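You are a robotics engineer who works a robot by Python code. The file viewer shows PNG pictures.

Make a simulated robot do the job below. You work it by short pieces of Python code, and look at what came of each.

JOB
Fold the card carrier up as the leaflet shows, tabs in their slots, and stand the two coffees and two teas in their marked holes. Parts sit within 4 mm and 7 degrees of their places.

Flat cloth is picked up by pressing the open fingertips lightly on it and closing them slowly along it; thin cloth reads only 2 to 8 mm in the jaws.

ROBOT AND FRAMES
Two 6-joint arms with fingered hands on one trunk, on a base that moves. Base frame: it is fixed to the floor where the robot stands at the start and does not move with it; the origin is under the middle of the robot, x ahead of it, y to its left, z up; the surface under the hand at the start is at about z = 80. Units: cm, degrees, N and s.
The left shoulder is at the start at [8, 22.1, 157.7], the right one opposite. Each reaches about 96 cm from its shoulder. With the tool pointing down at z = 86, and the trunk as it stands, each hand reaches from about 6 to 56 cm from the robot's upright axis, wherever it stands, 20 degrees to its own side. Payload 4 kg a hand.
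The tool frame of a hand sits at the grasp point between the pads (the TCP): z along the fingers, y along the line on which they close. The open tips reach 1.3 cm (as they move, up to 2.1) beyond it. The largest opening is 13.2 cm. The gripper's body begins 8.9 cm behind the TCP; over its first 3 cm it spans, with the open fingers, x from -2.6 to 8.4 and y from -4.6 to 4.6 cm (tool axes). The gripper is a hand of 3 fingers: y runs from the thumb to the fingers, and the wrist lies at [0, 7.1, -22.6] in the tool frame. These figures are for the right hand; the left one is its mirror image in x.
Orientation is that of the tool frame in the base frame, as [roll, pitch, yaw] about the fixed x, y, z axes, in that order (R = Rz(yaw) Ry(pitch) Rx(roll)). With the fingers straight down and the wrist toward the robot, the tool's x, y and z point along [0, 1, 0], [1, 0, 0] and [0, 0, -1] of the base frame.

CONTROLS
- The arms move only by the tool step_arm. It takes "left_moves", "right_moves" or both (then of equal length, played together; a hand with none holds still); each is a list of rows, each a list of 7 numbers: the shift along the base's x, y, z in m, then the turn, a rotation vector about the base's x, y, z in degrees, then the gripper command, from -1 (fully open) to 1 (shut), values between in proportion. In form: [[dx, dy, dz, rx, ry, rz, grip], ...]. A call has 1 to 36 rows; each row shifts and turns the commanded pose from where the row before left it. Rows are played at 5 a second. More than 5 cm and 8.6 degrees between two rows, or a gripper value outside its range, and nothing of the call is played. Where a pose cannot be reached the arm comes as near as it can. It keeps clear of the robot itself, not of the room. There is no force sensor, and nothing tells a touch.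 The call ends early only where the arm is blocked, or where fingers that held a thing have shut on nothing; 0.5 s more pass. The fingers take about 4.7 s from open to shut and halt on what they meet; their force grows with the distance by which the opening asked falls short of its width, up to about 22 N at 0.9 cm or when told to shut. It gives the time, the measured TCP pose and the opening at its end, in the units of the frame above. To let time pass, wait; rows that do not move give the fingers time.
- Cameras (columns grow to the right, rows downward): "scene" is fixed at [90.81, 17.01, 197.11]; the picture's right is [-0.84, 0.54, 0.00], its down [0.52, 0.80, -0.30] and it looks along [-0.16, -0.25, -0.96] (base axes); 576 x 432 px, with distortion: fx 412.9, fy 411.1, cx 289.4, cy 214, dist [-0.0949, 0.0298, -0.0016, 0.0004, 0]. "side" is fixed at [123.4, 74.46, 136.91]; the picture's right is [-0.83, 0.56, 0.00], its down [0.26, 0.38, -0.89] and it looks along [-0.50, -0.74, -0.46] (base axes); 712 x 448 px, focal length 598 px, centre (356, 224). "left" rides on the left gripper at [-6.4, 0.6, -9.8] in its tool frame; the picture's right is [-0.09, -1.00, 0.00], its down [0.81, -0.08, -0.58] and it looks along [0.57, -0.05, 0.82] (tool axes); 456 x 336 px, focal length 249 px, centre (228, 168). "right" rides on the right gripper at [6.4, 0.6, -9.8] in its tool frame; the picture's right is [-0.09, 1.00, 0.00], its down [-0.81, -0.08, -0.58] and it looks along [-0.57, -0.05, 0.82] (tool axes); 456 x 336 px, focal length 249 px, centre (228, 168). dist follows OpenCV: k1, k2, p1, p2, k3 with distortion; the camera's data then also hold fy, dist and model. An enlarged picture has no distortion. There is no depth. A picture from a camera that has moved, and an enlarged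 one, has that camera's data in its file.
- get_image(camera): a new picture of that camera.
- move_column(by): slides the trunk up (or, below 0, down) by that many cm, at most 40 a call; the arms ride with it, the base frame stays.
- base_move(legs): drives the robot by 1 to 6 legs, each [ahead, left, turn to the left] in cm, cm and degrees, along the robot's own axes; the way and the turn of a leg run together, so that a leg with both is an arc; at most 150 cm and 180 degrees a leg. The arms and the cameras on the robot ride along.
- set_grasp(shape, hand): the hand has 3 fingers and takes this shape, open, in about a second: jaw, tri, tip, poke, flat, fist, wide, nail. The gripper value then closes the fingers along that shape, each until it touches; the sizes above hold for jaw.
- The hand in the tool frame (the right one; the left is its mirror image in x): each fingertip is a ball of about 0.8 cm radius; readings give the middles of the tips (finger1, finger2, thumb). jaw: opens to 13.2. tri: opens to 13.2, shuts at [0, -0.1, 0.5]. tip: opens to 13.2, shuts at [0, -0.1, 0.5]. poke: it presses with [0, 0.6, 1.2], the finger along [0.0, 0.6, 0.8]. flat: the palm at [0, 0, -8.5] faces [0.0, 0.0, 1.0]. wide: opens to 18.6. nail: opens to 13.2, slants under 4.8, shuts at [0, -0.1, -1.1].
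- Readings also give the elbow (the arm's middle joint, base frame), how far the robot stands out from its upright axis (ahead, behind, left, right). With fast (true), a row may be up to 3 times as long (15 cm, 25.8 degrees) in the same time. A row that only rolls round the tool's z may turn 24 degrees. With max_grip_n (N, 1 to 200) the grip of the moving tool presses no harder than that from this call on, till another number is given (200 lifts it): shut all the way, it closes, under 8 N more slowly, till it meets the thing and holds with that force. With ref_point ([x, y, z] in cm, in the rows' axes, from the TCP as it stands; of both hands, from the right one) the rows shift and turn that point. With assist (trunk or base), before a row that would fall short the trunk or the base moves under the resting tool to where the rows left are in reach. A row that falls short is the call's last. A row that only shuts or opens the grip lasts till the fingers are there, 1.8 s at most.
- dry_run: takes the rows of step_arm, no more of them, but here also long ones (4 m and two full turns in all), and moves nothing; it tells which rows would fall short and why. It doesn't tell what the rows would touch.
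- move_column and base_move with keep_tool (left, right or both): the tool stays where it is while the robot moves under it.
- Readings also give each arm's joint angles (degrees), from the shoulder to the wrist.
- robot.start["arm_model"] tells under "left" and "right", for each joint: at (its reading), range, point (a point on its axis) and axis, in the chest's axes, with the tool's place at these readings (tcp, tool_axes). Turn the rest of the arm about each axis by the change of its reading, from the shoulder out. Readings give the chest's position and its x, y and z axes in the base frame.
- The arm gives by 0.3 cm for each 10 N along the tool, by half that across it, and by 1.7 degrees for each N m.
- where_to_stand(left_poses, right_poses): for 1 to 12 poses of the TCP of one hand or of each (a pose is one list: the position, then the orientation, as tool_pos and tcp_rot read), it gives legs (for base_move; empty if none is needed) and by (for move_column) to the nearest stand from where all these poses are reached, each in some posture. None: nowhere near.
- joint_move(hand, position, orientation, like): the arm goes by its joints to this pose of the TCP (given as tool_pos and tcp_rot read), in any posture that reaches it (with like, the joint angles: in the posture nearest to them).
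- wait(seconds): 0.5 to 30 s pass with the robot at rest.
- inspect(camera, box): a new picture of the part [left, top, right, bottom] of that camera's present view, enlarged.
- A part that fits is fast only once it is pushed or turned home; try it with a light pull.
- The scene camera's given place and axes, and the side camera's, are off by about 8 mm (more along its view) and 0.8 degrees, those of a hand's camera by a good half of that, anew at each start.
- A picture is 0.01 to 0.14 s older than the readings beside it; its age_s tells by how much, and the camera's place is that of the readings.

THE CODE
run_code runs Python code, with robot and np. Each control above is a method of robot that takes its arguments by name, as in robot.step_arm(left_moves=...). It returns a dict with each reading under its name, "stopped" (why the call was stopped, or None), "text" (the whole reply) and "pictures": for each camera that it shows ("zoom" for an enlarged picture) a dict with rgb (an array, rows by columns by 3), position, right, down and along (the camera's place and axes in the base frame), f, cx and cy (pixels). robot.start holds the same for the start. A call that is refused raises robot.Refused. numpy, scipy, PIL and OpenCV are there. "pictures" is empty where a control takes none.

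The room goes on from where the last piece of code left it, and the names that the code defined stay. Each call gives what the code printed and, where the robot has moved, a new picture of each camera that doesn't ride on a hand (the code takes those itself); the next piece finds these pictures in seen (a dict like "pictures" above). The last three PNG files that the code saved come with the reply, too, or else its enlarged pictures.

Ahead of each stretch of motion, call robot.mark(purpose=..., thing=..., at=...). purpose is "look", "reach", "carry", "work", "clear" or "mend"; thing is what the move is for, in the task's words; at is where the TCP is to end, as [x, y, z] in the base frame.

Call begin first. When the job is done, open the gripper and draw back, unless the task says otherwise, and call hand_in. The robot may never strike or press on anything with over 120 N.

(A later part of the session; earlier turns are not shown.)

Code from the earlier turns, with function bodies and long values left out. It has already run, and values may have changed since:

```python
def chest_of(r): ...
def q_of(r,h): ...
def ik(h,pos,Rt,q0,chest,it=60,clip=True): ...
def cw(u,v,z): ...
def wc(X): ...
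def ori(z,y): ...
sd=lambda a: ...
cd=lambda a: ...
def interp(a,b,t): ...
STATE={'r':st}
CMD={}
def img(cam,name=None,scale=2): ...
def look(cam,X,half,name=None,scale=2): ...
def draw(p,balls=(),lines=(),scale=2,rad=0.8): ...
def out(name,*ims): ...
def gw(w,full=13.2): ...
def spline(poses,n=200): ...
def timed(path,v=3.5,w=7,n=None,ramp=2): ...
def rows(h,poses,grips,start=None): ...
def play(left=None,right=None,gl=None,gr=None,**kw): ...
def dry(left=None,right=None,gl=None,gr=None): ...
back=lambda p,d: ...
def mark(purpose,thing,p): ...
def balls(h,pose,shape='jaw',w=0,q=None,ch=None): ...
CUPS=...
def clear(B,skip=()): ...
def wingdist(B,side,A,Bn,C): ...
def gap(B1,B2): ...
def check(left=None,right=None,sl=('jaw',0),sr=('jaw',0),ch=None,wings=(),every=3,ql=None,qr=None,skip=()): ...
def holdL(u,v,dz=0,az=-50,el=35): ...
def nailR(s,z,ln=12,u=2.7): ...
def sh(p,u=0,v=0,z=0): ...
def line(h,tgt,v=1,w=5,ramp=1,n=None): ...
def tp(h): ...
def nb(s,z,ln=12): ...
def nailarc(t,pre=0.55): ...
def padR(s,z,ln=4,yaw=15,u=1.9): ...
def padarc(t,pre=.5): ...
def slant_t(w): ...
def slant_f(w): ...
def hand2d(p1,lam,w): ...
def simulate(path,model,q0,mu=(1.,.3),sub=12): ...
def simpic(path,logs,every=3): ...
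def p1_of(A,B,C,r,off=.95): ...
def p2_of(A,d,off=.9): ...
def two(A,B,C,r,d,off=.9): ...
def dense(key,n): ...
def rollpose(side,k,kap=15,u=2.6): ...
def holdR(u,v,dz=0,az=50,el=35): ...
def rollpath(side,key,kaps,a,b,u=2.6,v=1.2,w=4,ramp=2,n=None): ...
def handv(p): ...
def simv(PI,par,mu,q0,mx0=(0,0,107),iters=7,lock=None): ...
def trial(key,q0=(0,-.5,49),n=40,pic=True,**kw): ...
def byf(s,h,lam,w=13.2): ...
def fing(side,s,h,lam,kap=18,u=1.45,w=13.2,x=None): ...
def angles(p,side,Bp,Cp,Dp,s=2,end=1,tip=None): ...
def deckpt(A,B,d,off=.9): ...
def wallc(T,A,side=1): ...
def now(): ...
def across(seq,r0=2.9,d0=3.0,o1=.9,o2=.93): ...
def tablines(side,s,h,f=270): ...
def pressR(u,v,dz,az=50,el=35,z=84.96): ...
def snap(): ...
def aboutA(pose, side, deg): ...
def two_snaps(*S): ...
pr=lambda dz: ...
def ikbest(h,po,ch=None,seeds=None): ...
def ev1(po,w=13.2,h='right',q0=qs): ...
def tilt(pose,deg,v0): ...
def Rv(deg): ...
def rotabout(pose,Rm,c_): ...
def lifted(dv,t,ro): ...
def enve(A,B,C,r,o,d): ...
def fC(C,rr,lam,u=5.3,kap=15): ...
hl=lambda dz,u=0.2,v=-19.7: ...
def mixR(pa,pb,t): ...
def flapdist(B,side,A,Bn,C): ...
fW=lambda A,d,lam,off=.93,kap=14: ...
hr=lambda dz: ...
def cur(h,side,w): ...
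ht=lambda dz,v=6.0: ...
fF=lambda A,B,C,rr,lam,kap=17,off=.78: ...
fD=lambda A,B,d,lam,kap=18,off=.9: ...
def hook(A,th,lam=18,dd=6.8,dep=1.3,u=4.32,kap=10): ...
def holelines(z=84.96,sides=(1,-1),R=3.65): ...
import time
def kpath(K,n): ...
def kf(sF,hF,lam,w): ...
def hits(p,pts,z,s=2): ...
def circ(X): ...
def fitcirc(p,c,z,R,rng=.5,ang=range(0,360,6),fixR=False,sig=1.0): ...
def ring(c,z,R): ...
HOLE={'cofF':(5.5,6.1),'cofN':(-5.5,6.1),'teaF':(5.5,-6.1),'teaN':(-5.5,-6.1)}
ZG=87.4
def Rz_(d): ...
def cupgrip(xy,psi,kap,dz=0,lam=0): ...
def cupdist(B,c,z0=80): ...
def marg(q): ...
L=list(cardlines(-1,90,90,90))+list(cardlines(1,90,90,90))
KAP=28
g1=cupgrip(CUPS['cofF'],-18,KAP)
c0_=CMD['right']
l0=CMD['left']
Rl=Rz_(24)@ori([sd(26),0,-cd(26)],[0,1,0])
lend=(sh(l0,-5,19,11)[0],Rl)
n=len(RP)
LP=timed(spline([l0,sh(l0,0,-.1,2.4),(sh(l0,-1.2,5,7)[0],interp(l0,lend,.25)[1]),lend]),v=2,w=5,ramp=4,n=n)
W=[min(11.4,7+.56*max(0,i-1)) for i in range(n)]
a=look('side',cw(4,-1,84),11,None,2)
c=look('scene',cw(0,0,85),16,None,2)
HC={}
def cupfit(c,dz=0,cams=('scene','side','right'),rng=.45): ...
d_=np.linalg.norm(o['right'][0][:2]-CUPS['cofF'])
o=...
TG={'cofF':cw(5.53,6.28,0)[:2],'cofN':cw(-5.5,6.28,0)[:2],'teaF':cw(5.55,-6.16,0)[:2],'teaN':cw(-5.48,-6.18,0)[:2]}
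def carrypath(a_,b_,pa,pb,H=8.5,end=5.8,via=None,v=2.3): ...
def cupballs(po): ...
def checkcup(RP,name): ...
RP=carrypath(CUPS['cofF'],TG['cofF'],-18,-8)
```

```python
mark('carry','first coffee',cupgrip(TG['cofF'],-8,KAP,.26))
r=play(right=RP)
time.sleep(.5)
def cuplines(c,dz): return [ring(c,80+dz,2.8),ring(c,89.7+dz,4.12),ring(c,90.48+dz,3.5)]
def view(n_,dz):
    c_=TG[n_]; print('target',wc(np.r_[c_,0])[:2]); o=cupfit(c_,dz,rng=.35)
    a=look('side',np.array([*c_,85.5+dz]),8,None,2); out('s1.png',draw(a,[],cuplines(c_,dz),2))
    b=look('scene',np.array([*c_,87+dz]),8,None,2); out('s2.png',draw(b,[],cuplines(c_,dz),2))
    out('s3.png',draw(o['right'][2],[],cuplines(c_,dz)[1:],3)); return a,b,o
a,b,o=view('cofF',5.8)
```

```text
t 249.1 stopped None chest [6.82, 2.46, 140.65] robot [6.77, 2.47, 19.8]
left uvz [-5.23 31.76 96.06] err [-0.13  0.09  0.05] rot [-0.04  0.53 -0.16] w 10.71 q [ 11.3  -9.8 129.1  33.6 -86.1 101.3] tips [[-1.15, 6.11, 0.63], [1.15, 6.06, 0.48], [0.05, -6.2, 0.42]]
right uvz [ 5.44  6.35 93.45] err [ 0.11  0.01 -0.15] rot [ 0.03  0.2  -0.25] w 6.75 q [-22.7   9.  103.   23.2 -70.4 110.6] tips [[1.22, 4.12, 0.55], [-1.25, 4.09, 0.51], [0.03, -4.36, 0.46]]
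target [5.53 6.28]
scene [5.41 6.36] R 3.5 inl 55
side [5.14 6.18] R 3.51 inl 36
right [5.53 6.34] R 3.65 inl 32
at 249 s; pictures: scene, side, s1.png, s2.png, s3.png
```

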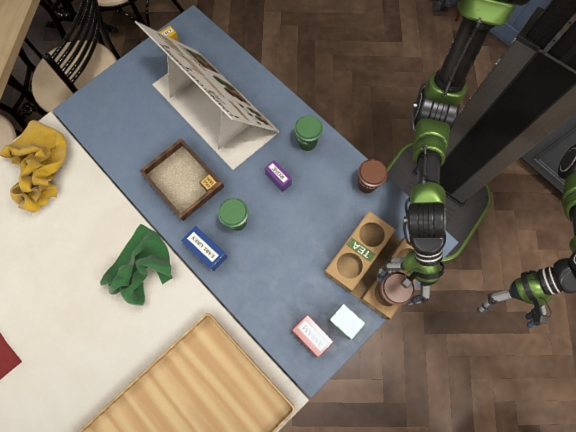

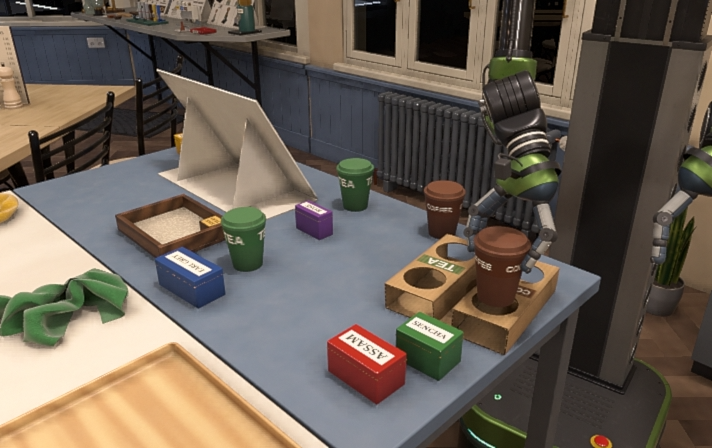

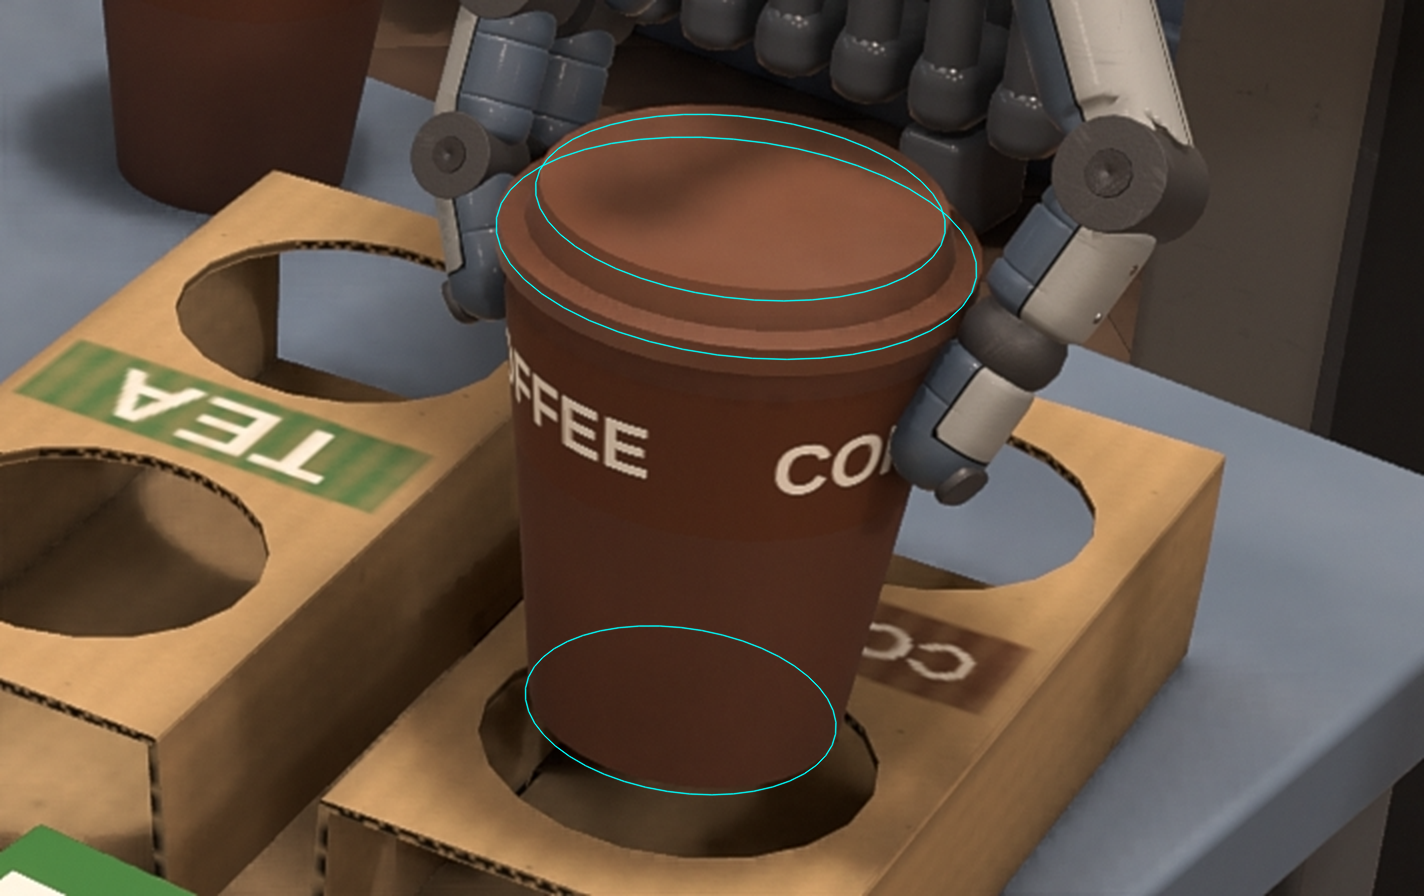

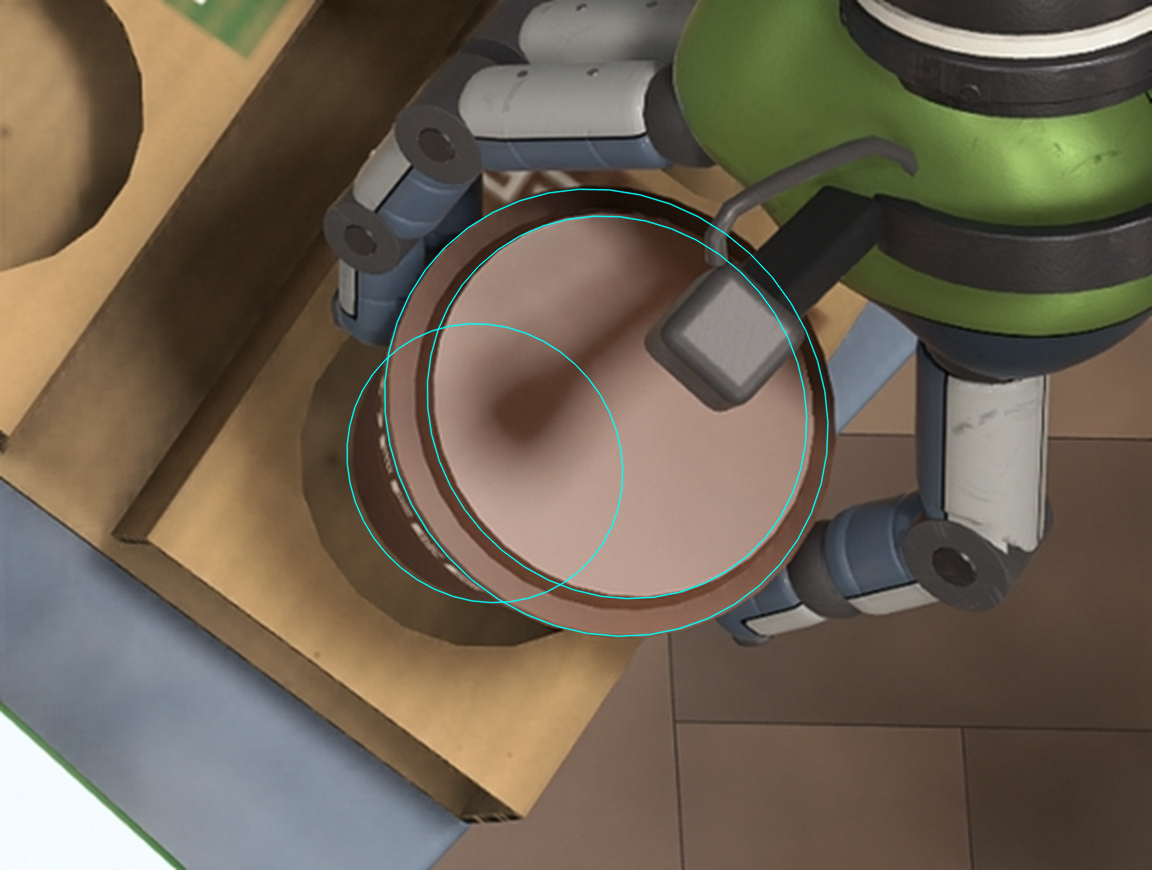

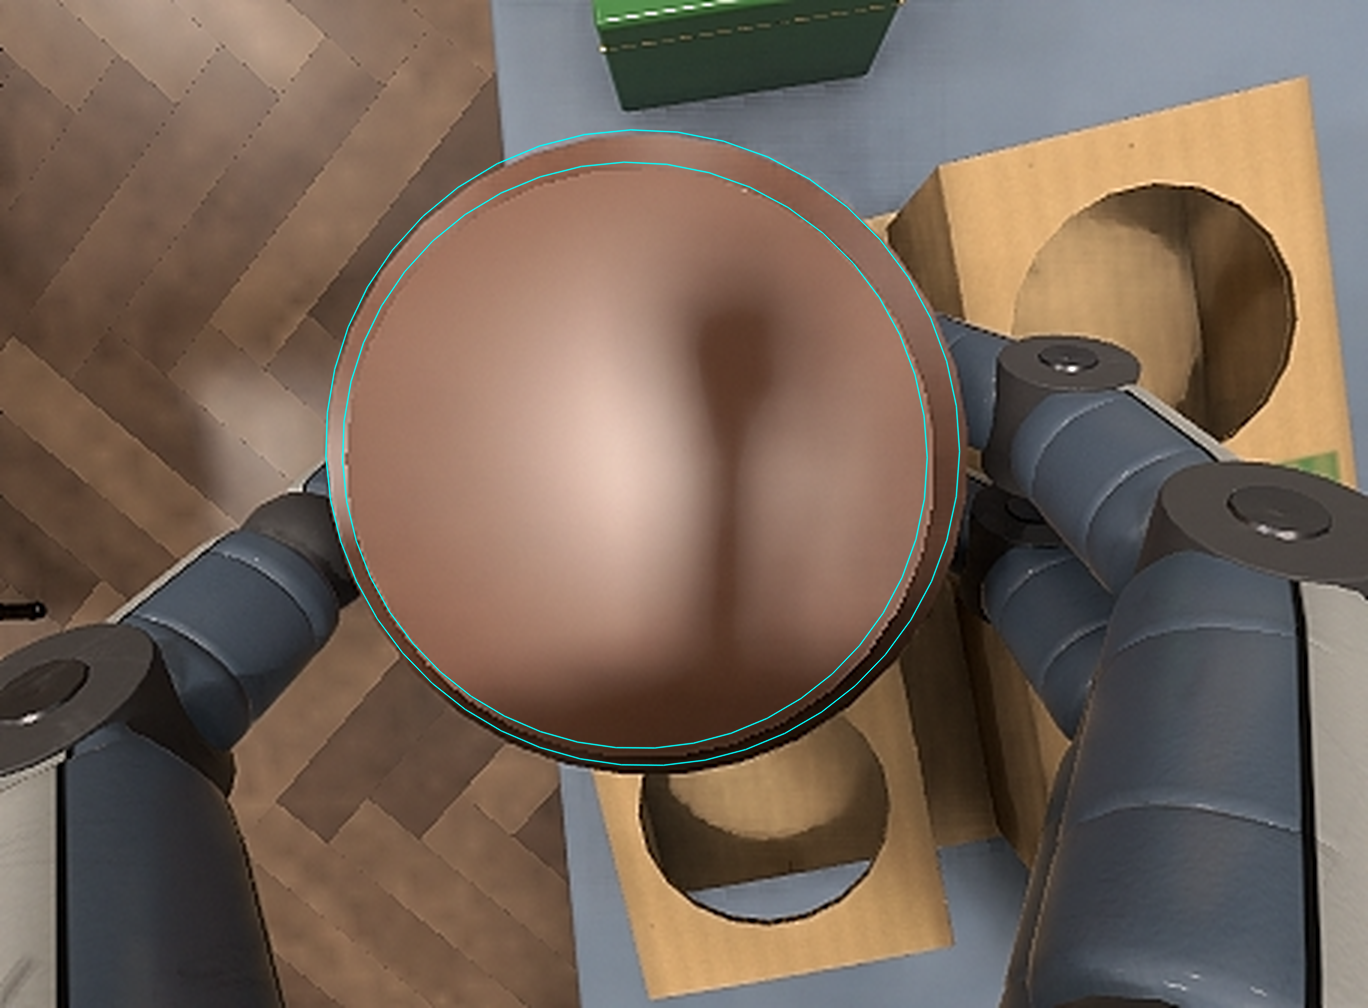

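```python
pl=sh(cupgrip(TG['cofF'],-8,KAP,.05),.09,-.05,0)
RP=line('right',pl,v=1.1,ramp=3); print(len(RP))
r=play(right=RP)
time.sleep(.4)
a,b,o=view('cofF',.26)
```

```text
9
t 251.6 stopped None chest [6.81, 2.46, 140.65] robot [6.77, 2.47, 19.8]
left uvz [-5.23 31.76 96.06] err [-0.13  0.09  0.05] rot [-0.04  0.53 -0.16] w 10.71 q [ 11.3  -9.8 129.1  33.6 -86.  101.3] tips [[-1.15, 6.11, 0.63], [1.15, 6.06, 0.48], [0.05, -6.2, 0.42]]
right uvz [ 5.38  6.31 88.01] err [-0.03  0.02  0.16] rot [ 0.12  0.19 -0.3 ] w 6.75 q [-22.6   7.6  95.3  24.9 -62.  106.5] tips [[1.22, 4.12, 0.55], [-1.25, 4.09, 0.51], [0.03, -4.36, 0.46]]
target [5.53 6.28]
scene [5.53 6.38] R 3.5 inl 55
side [5.4  6.31] R 3.5 inl 54
right [5.51 6.36] R 3.65 inl 39
at 252 s; pictures: scene, side, s1.png, s2.png, s3.png
```

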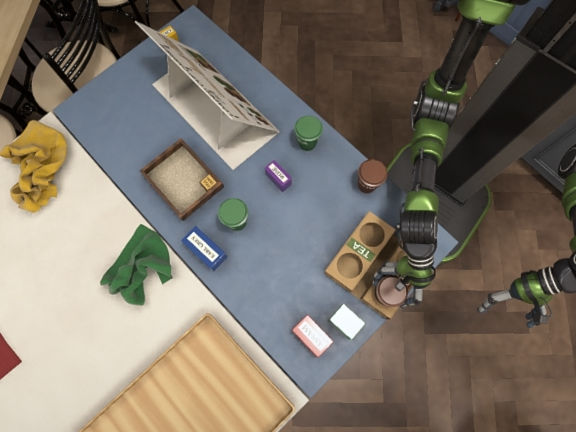

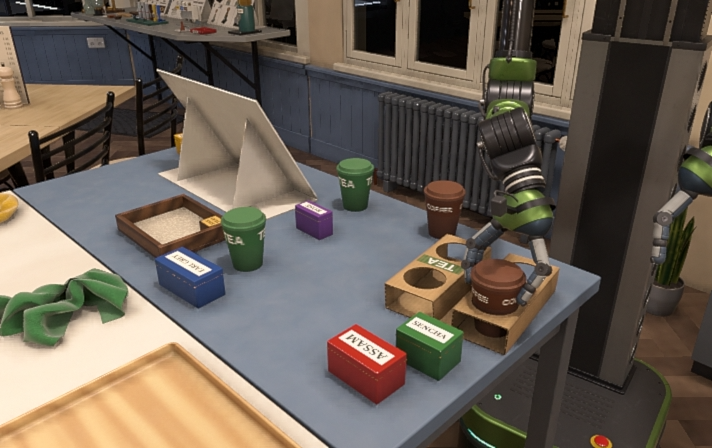

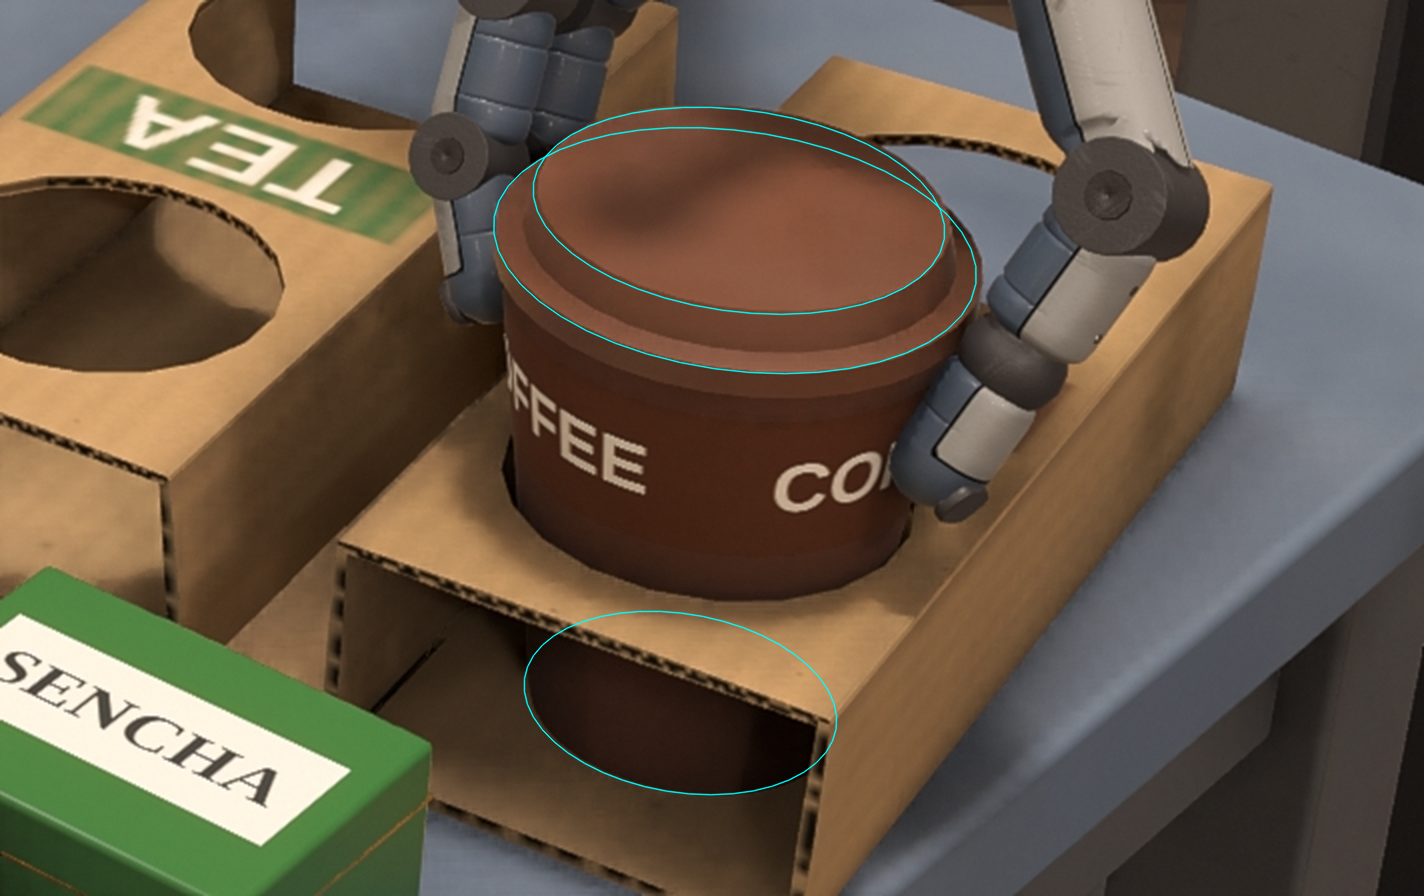

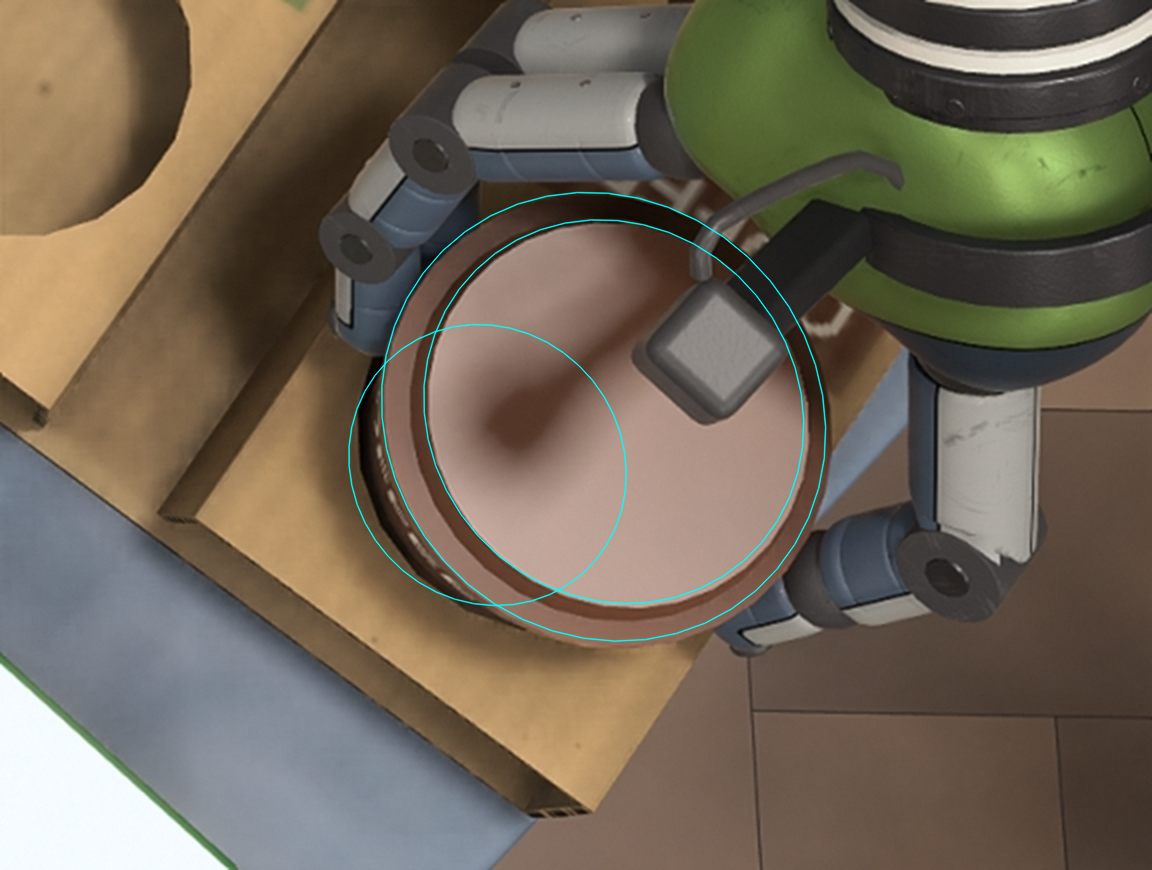

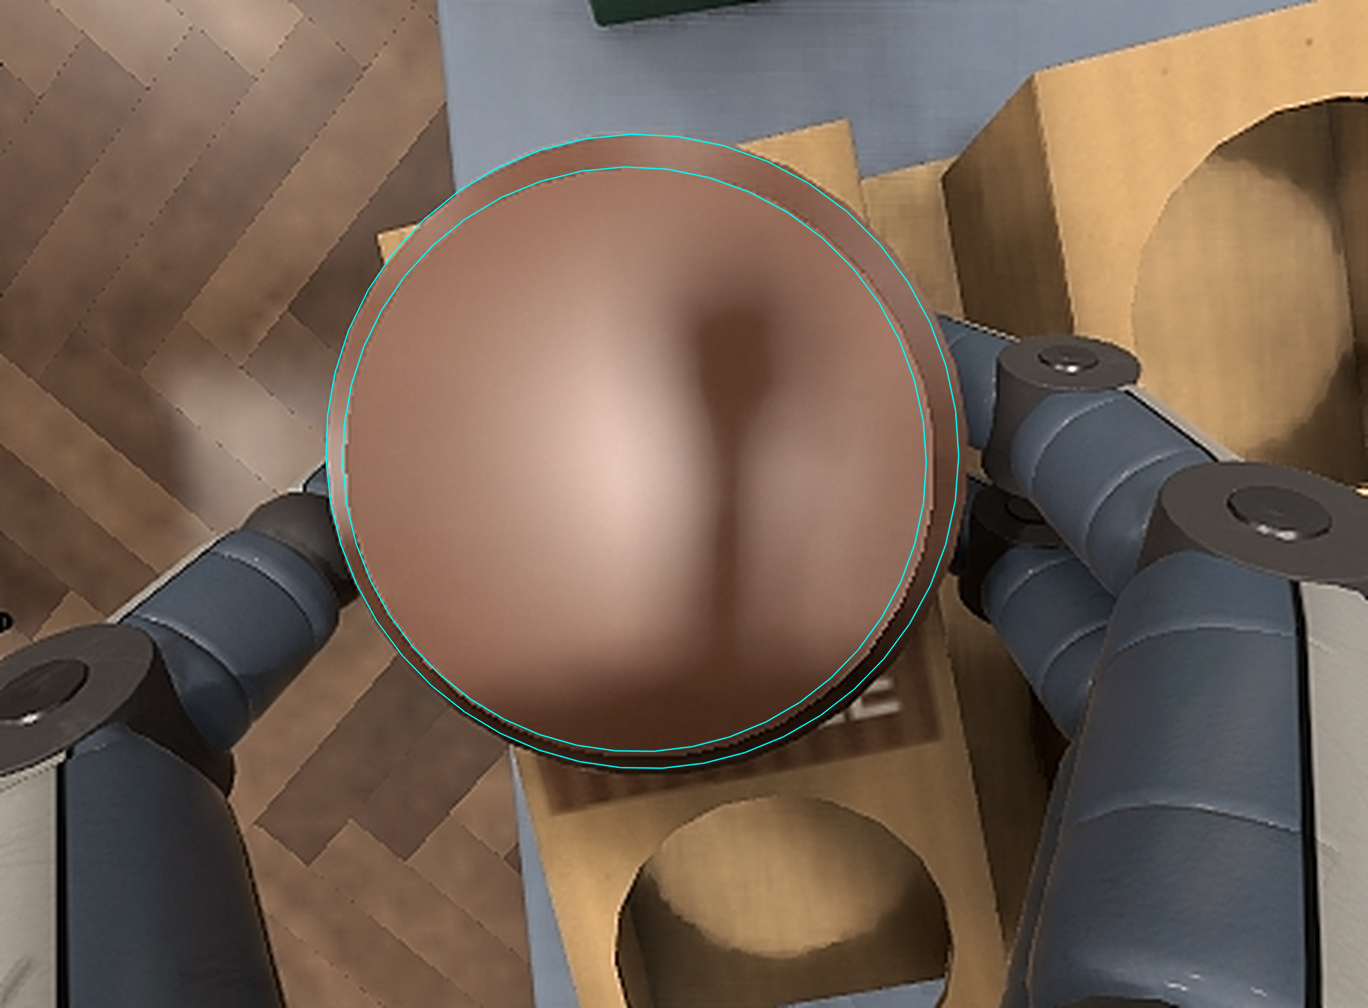

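```python
CUPS['cofF']=cw(5.53,6.36,0)[:2]
g2=cupgrip(CUPS['cofN'],-10,KAP); c0_=CMD['right']
ks=[c0_,sh(c0_,-2.2,0.2,4.2),sh(c0_,-7,-2.2,7),sh(g2,8,9,7.6),sh(g2,1.8,1.6,6.4),sh(g2,.2,0,3.6),g2]
RP=timed(spline(ks),v=2.8,w=5,ramp=4); print(len(RP))
check(None,RP,sl=('jaw',10.6),sr=('jaw',11),wings=[(1,90,90,90),(-1,87.3,93,87)],every=1)
dry(None,RP,None,gw(11))
```

```text
20
0 r [ 5.3  6.3 88.4] q[-23   8  95  25 -63 107] e0.0 cofF 1.3 low 86.6 w1 2.0 w-1 2.4 |  gap 13.2
1 r [ 4.9  6.4 89.4] q[-23   8  97  24 -64 108] e0.0 cofF 1.4 low 87.6 w1 2.8 w-1 3.2 |  gap 12.8
2 r [ 4.1  6.5 90.8] q[-23   7 100  24 -66 109] e0.0 cofF 1.6 low 89.0 w1 4.2 w-1 4.6 |  gap 12.4
3 r [ 2.8  6.4 92.5] q[-24   6 105  23 -69 111] e0.0 cofF 2.6 low 90.7 w1 5.8 w-1 6.1 |  gap 11.9
4 r [ 0.8  5.6 94. ] q[-24   3 111  22 -72 113] e0.0 cofF 3.6 low 92.2 w1 7.5 w-1 7.4 |  gap 12.0
5 r [-1.4  4.2 94.8] q[-23   0 116  22 -74 113] e0.0 cofF 4.6 low 93.0 w1 8.7 w-1 8.1 |  gap 12.8
6 r [-3.5  2.5 95. ] q[-22  -4 120  23 -75 112] e0.0 cofF 5.5 low 93.2 w1 8.9 w-1 8.3 |  gap 14.4
7 r [-5.3  0.6 95.2] q[-20  -7 124  24 -76 111] e0.0 cofF 6.7 low 93.4 w1 9.0 w-1 8.5 |  gap 16.5
8 r [-6.9 -1.6 95.3] q[-18 -11 128  25 -76 109] e0.0 cofF 8.2 low 93.5 w1 9.1 w-1 8.6 |  gap 18.8
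9 r [-8.6 -3.7 95.4] q[-15 -14 131  27 -77 107] e0.0 cofN 7.4 low 93.6 w1 9.2 w-1 8.6 |  gap 21.1
10 r [-10.2  -5.8  95.4] q[-11 -18 133  29 -78 104] e0.0 cofN 5.3 low 93.6 w1 9.3 w-1 8.8 |  gap 23.6
11 r [-11.9  -7.9  95.4] q[ -6 -21 136  32 -79 100] e0.0 cofN 3.8 low 93.6 w1 9.7 w-1 9.3 |  gap 26.0
12 r [-13.6 -10.   95.2] q[ -1 -24 138  35 -81  95] e0.0 cofN 3.1 low 93.5 w1 10.5 w-1 9.2 |  gap 28.5
13 r [-15.3 -12.1  94.9] q[  5 -27 139  38 -82  90] e0.0 cofN 2.8 low 93.1 w1 11.7 w-1 9.3 |  gap 31.0
14 r [-17.  -14.1  94.4] q[ 12 -30 140  41 -85  83] e0.0 cofN 2.3 low 92.6 w1 13.1 w-1 9.5 |  gap 33.5
15 r [-18.5 -15.7  93. ] q[ 18 -33 139  44 -86  76] e0.0 cofN 1.8 low 91.2 w1 14.0 w-1 9.1 |  gap 32.0
16 r [-19.1 -16.2  91. ] q[ 20 -34 136  44 -85  72] e0.0 cofN 1.4 low 89.2 w1 13.7 w-1 8.2 |  gap 31.4
17 r [-19.2 -16.2  89.4] q[ 21 -34 134  45 -83  70] e0.0 cofN 1.4 low 87.6 w1 13.2 w-1 7.3 |  gap 31.4
18 r [-19.2 -16.2  88.3] q[ 21 -35 132  45 -82  68] e0.0 cofN 1.4 low 86.5 w1 12.9 w-1 6.9 |  gap 31.4
19 r [-19.3 -16.2  87.8] q[ 21 -35 131  45 -81  68] e0.0 cofN 1.3 low 86.0 w1 12.8 w-1 6.7 |  gap 31.4
max dq 7
20 rows: right hand would fall short: row 16, 17, 18, 19 (row 16: the arm would meet the robot's body; short by 2.4 cm and 0.0 degrees; no clear posture reaches the last pose from here; it does with the base -7.1 cm ahead and 7.1 to the left; it does with the tool turned by [-7.0, -12.0, -5.0] degrees about the base axes; with assist the robot looks for a place from which the rows are in reach)
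right fingertips at the last pose, as now bent (base frame): [[48.8, -11.1, 87.9], [46.7, -11.5, 86.7], [46.2, -2.9, 87.4]]
at 252 s; pictures: scene, side
```

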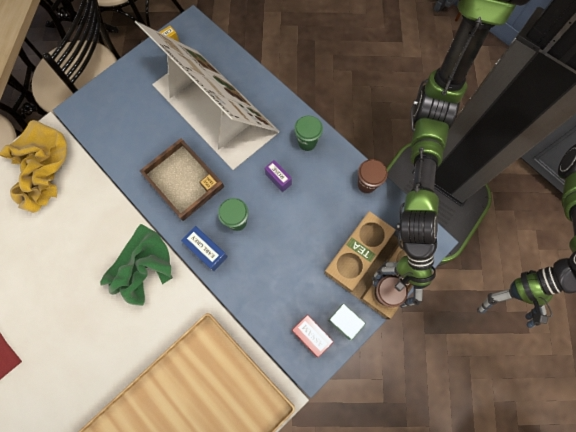

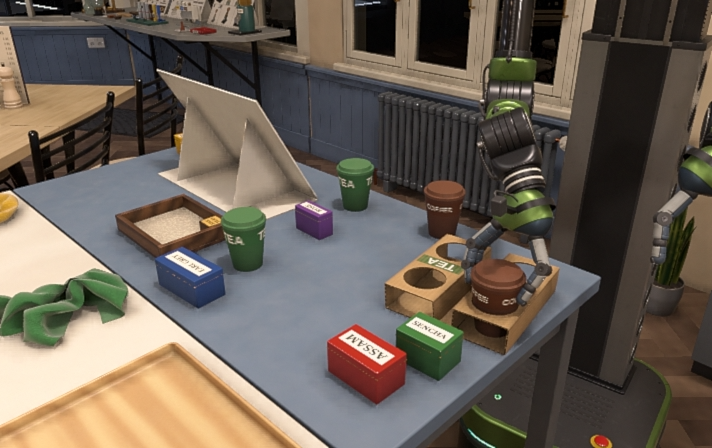

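```python
def drytest(poses,g=-.6):
    rr=robot.dry_run(right_moves=rows('right',poses,[g]*len(poses))); return rr['text'].split('\n')[0][:150]
ch=chest_of(STATE['r']); q0=q_of(STATE['r'],'right')
for n_,opts in (('cofN',[(-20,28),(-30,28),(-40,28),(-30,18),(-40,18),(-50,18)]),('teaN',[(-42,28),(-55,28),(-70,28),(-55,15),(-70,15),(-85,15)]),('teaF',[(-40,28)])):
    for psi,kap in opts:
        po=cupgrip(CUPS[n_],psi,kap); q,e=ik('right',*po,q0,ch); q7,e7=ik('right',*sh(po,0,0,7),q,ch)
        print(n_,psi,kap,q.round(0),q7.round(0),drytest([sh(c0_,-3,0,7),cupgrip(cw(-5,-15,0),psi,kap,7),sh(po,0,0,7),po]))
```

```text
cofN -20 28 [ 14. -37. 132.  40. -69.  80.] [ 14. -36. 143.  38. -79.  88.] right hand would fall short: row 3, 4 (row 3: the arm would meet the robot's body; short by 2.0 cm and 0.0 degrees; the last pose is in reach with the
cofN -30 28 [  6. -38. 132.  31. -58.  96.] [  6. -37. 144.  28. -68. 103.] every row is in reach
cofN -40 28 [ -4. -38. 132.  17. -50. 117.] [ -3. -37. 144.  15. -62. 121.] every row is in reach
cofN -30 18 [ 10. -32. 132.  34. -73. 101.] [ 10. -30. 143.  32. -84. 108.] every row is in reach
cofN -40 18 [  5. -33. 133.  26. -65. 114.] [  5. -31. 143.  24. -77. 120.] every row is in reach
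cofN -50 18 [ -1. -33. 133.  15. -59. 131.] [ -1. -31. 143.  14. -72. 135.] every row is in reach
teaN -42 28 [ 57. -19. 121.  45. -88.  69.] [ 57. -16. 131.  46. -97.  78.] every row is in reach
teaN -55 28 [ 51. -22. 124.  40. -75.  82.] [ 51. -20. 134.  38. -85.  90.] every row is in reach
teaN -70 28 [ 43. -24. 125.  28. -62. 102.] [ 43. -21. 135.  26. -74. 108.] right hand would fall short: row 4 (row 4: the arm would meet the robot's body; short by 2.9 cm and 0.0 degrees; the last pose is in reach with the tr
teaN -55 15 [ 52. -14. 120.  39. -90.  93.] [ 52. -10. 130.  40. -99. 101.] every row is in reach
teaN -70 15 [ 48. -16. 122.  32. -79. 108.] [ 48. -13. 132.  32. -90. 115.] every row is in reach
teaN -85 15 [ 43. -17. 123.  22. -70. 125.] [ 43. -14. 133.  21. -82. 130.] right hand would fall short: row 2 (row 2: joint 6 at its end (1 is at the shoulder); short by 1.6 cm and 6.0 degrees; another posture of the arm reac
teaF -40 28 [ 26.  23.  74.  36. -65.  87.] [ 26.  24.  83.  34. -74.  94.] every row is in reach
at 252 s; pictures: scene, side
```

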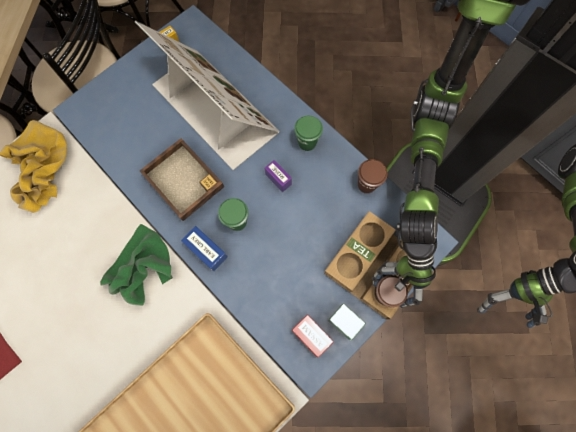

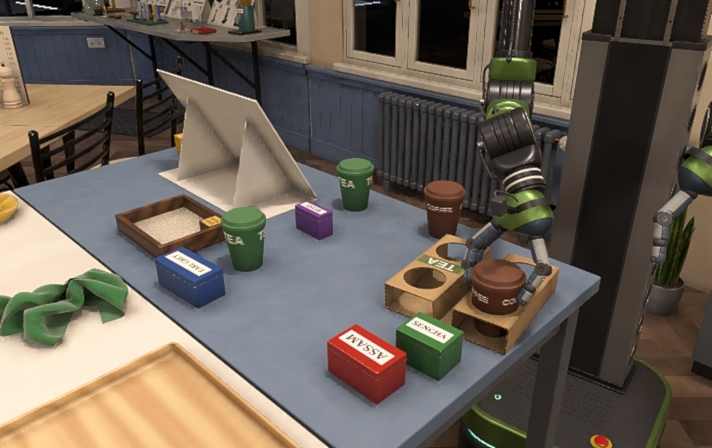

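```python
KAP=22
g2=cupgrip(CUPS['cofN'],-38,KAP)
mix=lambda p,t:(p[0],interp(c0_,g2,t)[1])
ks=[c0_,sh(c0_,-2.2,0.2,4.2),mix(sh(c0_,-7,-2.2,6.8),.2),mix(sh(g2,8,9,7.2),.62),mix(sh(g2,1.8,1.6,6.2),.96),sh(g2,.2,0,3.6),g2]
RP=timed(spline(ks),v=2.8,w=5,ramp=4); print(len(RP))
check(None,RP,sl=('jaw',10.6),sr=('jaw',11),wings=[(1,90,90,90),(-1,87.3,93,87)],every=2)
t_=drytest(RP); print(t_)
mc=min(min(clear(balls('right',p,'jaw',11)).values()) for p in RP); print(mc)
if t_.startswith('every') and mc>1.0:
    mark('clear','first coffee',RP[3])
    r=play(right=[c0_],gr=gw(11))
    if r['right_gripper_width']>10:
        mark('reach','second coffee',g2)
        r=play(right=RP)
        time.sleep(.4)
        print('plan',wc(np.r_[CUPS['cofN'],0])[:2]); o=cupfit(CUPS['cofN'],rng=.35)
        out('s2.png',draw(o['right'][2],[],cuplines(CUPS['cofN'],0)[1:],3))
        b=look('side',np.array([*CUPS['cofN'],88]),9,'s1.png',2)
        o=cupfit(CUPS['cofF'],.26,('scene','side'),.35)
```

```text
20
0 r [ 5.3  6.3 88.4] q[-23   8  95  25 -63 107] e0.0 cofF 1.3 low 86.6 w1 2.0 w-1 2.4 |  gap 13.2
2 r [ 4.2  6.5 90.8] q[-23   7 100  24 -66 109] e0.0 cofF 1.6 low 89.0 w1 4.2 w-1 4.5 |  gap 12.4
4 r [ 0.8  5.6 93.8] q[-25   3 110  20 -71 116] e0.0 cofF 3.4 low 92.0 w1 7.3 w-1 7.2 |  gap 12.1
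6 r [-3.4  2.5 94.8] q[-24  -3 120  17 -72 122] e0.0 cofF 4.7 low 93.0 w1 8.7 w-1 8.1 |  gap 14.3
8 r [-6.9 -1.5 94.9] q[-21 -10 127  16 -73 124] e0.0 cofF 7.0 low 93.2 w1 8.8 w-1 8.2 |  gap 18.5
10 r [-10.1  -5.8  95. ] q[-17 -16 133  17 -73 124] e0.0 cofN 4.6 low 93.2 w1 9.0 w-1 8.7 |  gap 23.1
12 r [-13.5  -9.9  94.9] q[-11 -23 137  18 -73 124] e0.0 cofN 2.8 low 93.1 w1 10.5 w-1 8.8 |  gap 27.9
14 r [-16.8 -13.9  94.2] q[ -3 -29 141  20 -71 121] e0.0 cofN 2.1 low 92.5 w1 13.0 w-1 8.3 |  gap 32.7
16 r [-19.  -16.1  91. ] q[  3 -34 138  24 -65 114] e0.0 cofN 1.4 low 89.3 w1 13.7 w-1 6.2 |  gap 35.0
18 r [-19.2 -16.1  88.4] q[  3 -35 134  25 -61 112] e0.0 cofN 1.3 low 86.7 w1 12.9 w-1 4.4 |  gap 34.8
19 r [-19.2 -16.1  87.8] q[  3 -35 133  25 -60 111] e0.0 cofN 1.2 low 86.1 w1 12.7 w-1 4.1 |  gap 34.8
max dq 6
every row is in reach
1.244749528094553
t 253.0 stopped None chest [6.8, 2.44, 140.65] robot [6.77, 2.47, 19.8]
left uvz [-5.23 31.75 96.06] err [-0.13  0.08  0.05] rot [-0.04  0.53 -0.16] w 10.71 q [ 11.3  -9.8 129.1  33.6 -86.1 101.3] tips [[-1.15, 6.11, 0.63], [1.15, 6.06, 0.48], [0.05, -6.2, 0.42]]
right uvz [ 5.38  6.17 87.72] err [-0.03 -0.12 -0.13] rot [ 0.12  0.19 -0.3 ] w 10.94 q [-22.5   7.4  95.3  25.1 -61.9 106.3] tips [[1.16, 6.19, 0.44], [-1.11, 6.27, 0.48], [0.01, -6.4, 0.34]]
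t 257.4 stopped None chest [6.61, 2.36, 140.63] robot [6.77, 2.47, 19.8]
left uvz [-5.26 31.72 96.09] err [-0.16  0.05  0.08] rot [-0.04  0.53 -0.16] w 10.71 q [ 11.2  -9.7 128.9  33.6 -86.  101.4] tips [[-1.15, 6.11, 0.63], [1.15, 6.06, 0.48], [0.05, -6.2, 0.42]]
right uvz [-19.17 -16.11  87.85] err [-0.01  0.    0.03] rot [ 0.13  0.02 -0.11] w 10.98 q [  3.7 -35.6 133.   25.6 -59.9 110.5] tips [[1.2, 6.36, 0.51], [-1.11, 6.27, 0.48], [0.01, -6.4, 0.34]]
plan [-19.05 -16.24]
scene [-19.06 -16.21] R 3.5 inl 47
side [-19.08 -16.22] R 3.5 inl 52
right [-19.05 -16.28] R 3.57 inl 42
scene [5.51 6.35] R 3.5 inl 60
side [5.39 6.28] R 3.5 inl 55
at 257 s; pictures: scene, side, s2.png, s1.png
```

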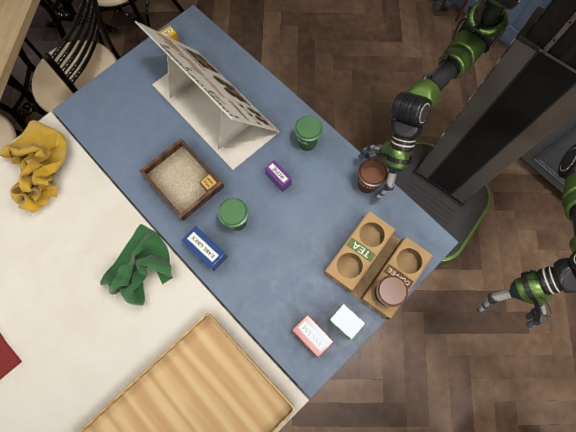

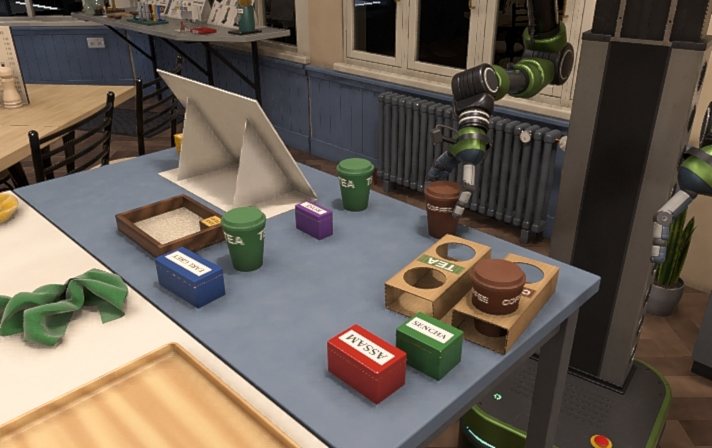

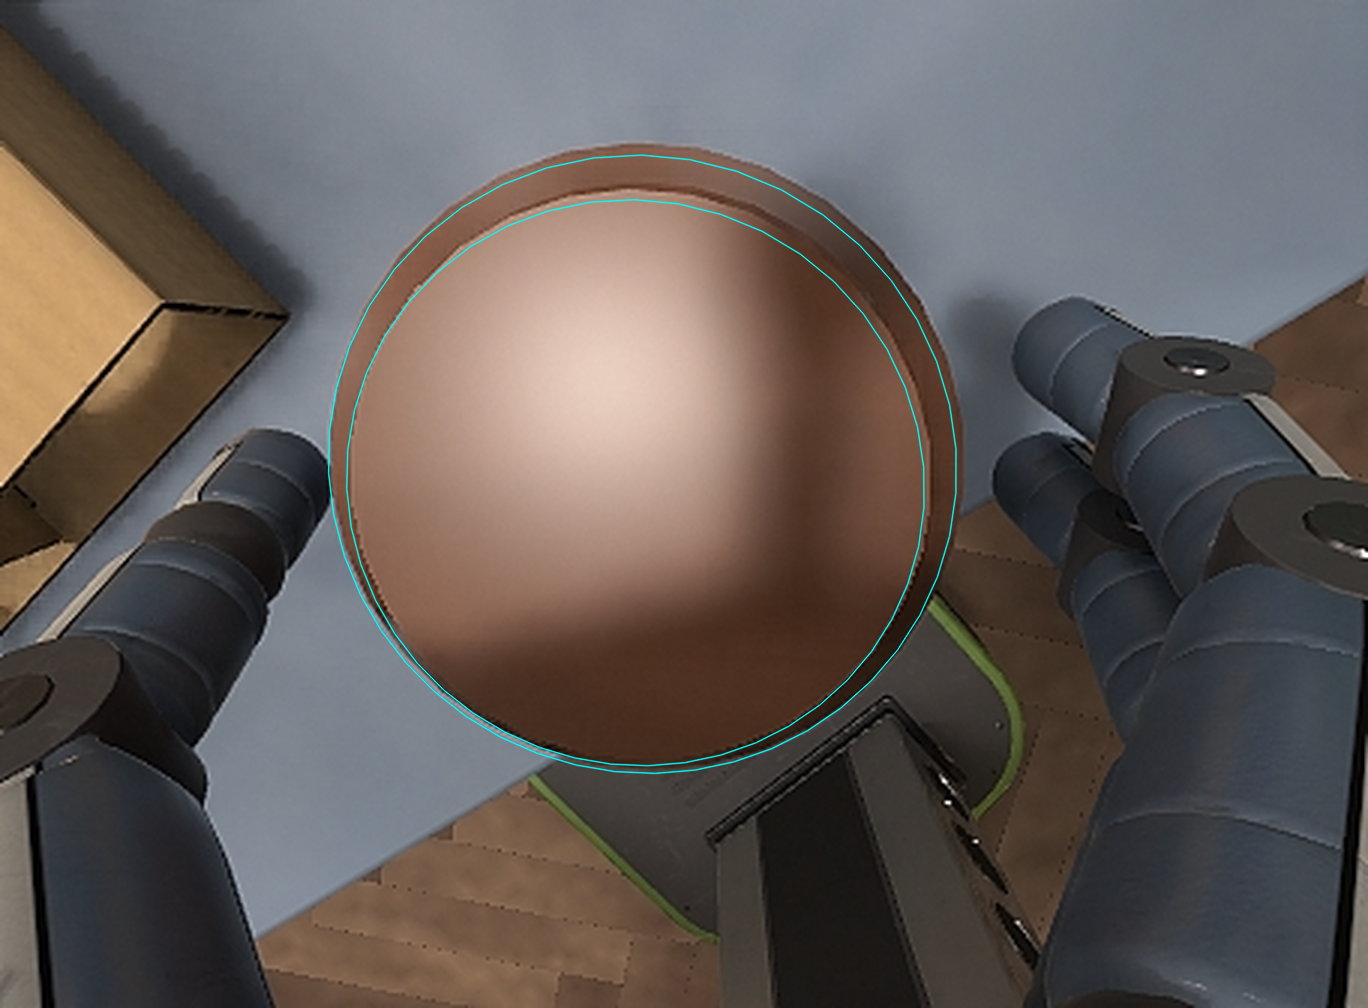

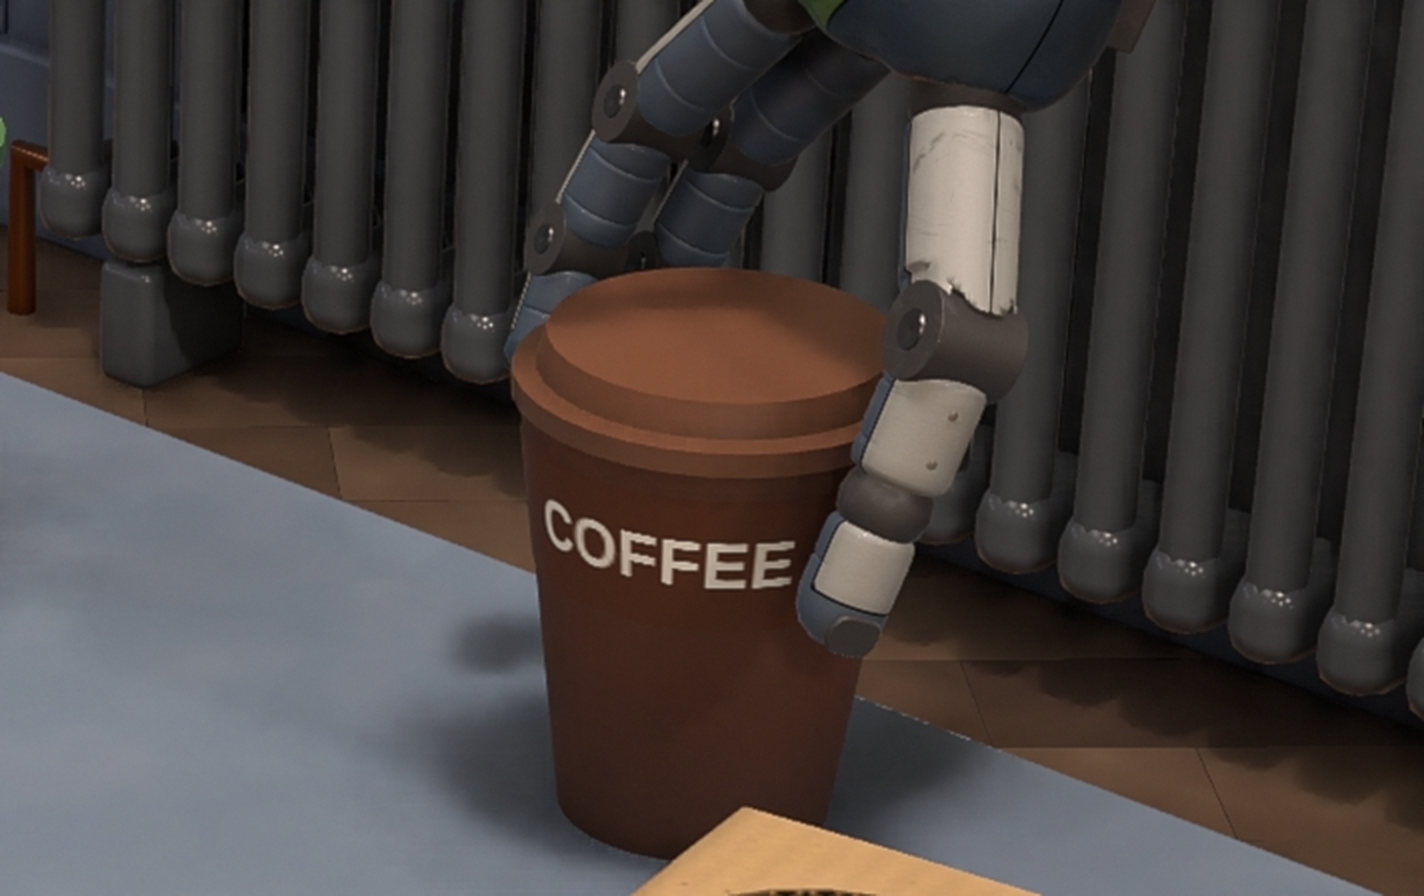

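```python
def holes(names):
    for n_ in names:
        u_,v_=HOLE[n_]; p=look('scene',cw(u_,v_,85),6,None,1); x=fitcirc(p,cw(u_,v_,0)[:2],84.94,3.6,.6); print(n_,'hole',wc(np.r_[x[0][:2],85])[:2],x[0][2].round(2),x[1])
holes(['cofN','teaF','teaN'])
def mincup(RP,name): return min(min(min(clear(cupballs(p),(name,)).values()),wingdist(cupballs(p),1,90,90,90).min(),wingdist(cupballs(p),-1,87.3,93,87).min()) for p in RP)
RP=carrypath(CUPS['cofN'],TG['cofN'],-38,-8,H=8)
check(None,RP,sl=('jaw',10.6),sr=('jaw',6.8),every=3,skip=('cofN',)); checkcup(RP,'cofN')
t_=drytest(RP+[cupgrip(TG['cofN'],-8,KAP,0)],1); print(t_)
if t_.startswith('every') and mincup(RP[:-3],'cofN')>1.8:
    r=play(right=[g2]*2,gr=1,max_grip_n=12)
    if 6.3<r['right_gripper_width']<7.4:
        mark('carry','second coffee',cupgrip(TG['cofN'],-8,KAP,.26))
        r=play(right=RP); time.sleep(.5)
        a,b,o=view('cofN',5.8)
```

```text
cofN hole [-5.5   6.32] 3.6 55
teaF hole [ 5.55 -6.27] 3.6 60
teaN hole [-5.48 -6.3 ] 3.59 60
0 r [-19.1 -16.1  88.3] q[  3 -35 133  25 -61 112] e0.0 teaN 13.2 low 86.6 |  gap 34.9
3 r [-18.5 -14.9  91.9] q[ -1 -33 139  21 -66 119] e0.0 teaN 14.8 low 90.2 |  gap 34.4
6 r [-15.6 -10.1  95.1] q[-10 -25 140  19 -74 123] e0.0 cofF 18.5 low 93.4 |  gap 28.8
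9 r [-12.2  -4.5  95.8] q[-18 -16 135  18 -78 125] e0.0 cofF 13.7 low 94.1 |  gap 22.5
12 r [-8.8  1.1 95.5] q[-24  -8 128  20 -79 123] e0.0 cofF 9.8 low 93.8 |  gap 16.4
15 r [-6.2  5.4 94.4] q[-27  -3 120  22 -78 120] e0.0 cofF 7.7 low 92.7 |  gap 11.9
17 r [-5.7  6.3 93.6] q[-27  -2 117  22 -76 120] e0.0 cofF 7.2 low 91.9 |  gap 11.1
max dq 3
teaN 14.5/card 6.4, teaN 14.6/card 6.4, teaN 15.1/card 6.2, teaN 16.1/card 5.7, teaN 17.8/card 4.4, teaN 19.6/card 3.5, cofF 19.4/card 3.0, cofF 17.5/card 2.8, cofF 15.5/card 3.0, cofF 13.5/card 3.1, cofF 11.6/card 3.0, cofF 9.7/card 2.9, cofF 7.9/card 2.8, cofF 6.3/card 2.5, cofF 5.1/card 2.3, cofF 4.4/card 1.6, cofF 4.0/card 1.1, cofF 3.7/card 0.8
every row is in reach
t 259.8 stopped None chest [6.62, 2.36, 140.63] robot [6.77, 2.47, 19.8]
left uvz [-5.25 31.72 96.08] err [-0.15  0.05  0.07] rot [-0.04  0.53 -0.16] w 10.71 q [ 11.2  -9.7 128.9  33.6 -86.  101.4] tips [[-1.15, 6.11, 0.63], [1.15, 6.06, 0.48], [0.05, -6.2, 0.42]]
right uvz [-19.17 -16.16  87.77] err [-0.   -0.04 -0.05] rot [ 0.13  0.02 -0.01] w 6.76 q [  3.8 -35.6 132.9  25.7 -59.8 110.3] tips [[1.21, 4.15, 0.48], [-1.25, 3.98, 0.5], [-0.01, -4.5, 0.43]]
t 263.9 stopped None chest [6.78, 2.52, 140.81] robot [6.77, 2.47, 19.8]
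left uvz [-5.23 31.75 96.06] err [-0.13  0.08  0.05] rot [-0.04  0.53 -0.16] w 10.71 q [ 11.2  -9.8 129.1  33.6 -86.1 101.3] tips [[-1.15, 6.11, 0.63], [1.15, 6.06, 0.48], [0.05, -6.2, 0.42]]
right uvz [-5.55  6.33 93.51] err [ 0.11 -0.01 -0.11] rot [-0.28  0.04 -0.06] w 6.79 q [-27.9  -2.5 118.3  21.2 -76.4 119.9] tips [[1.21, 4.15, 0.48], [-1.25, 3.98, 0.5], [-0.01, -4.5, 0.43]]
target [-5.5   6.28]
scene [-5.68  6.39] R 3.5 inl 39
side [-5.92  6.27] R 3.52 inl 31
right [-5.7   6.33] R 3.58 inl 42
at 264 s; pictures: scene, side, s1.png, s2.png, s3.png
```

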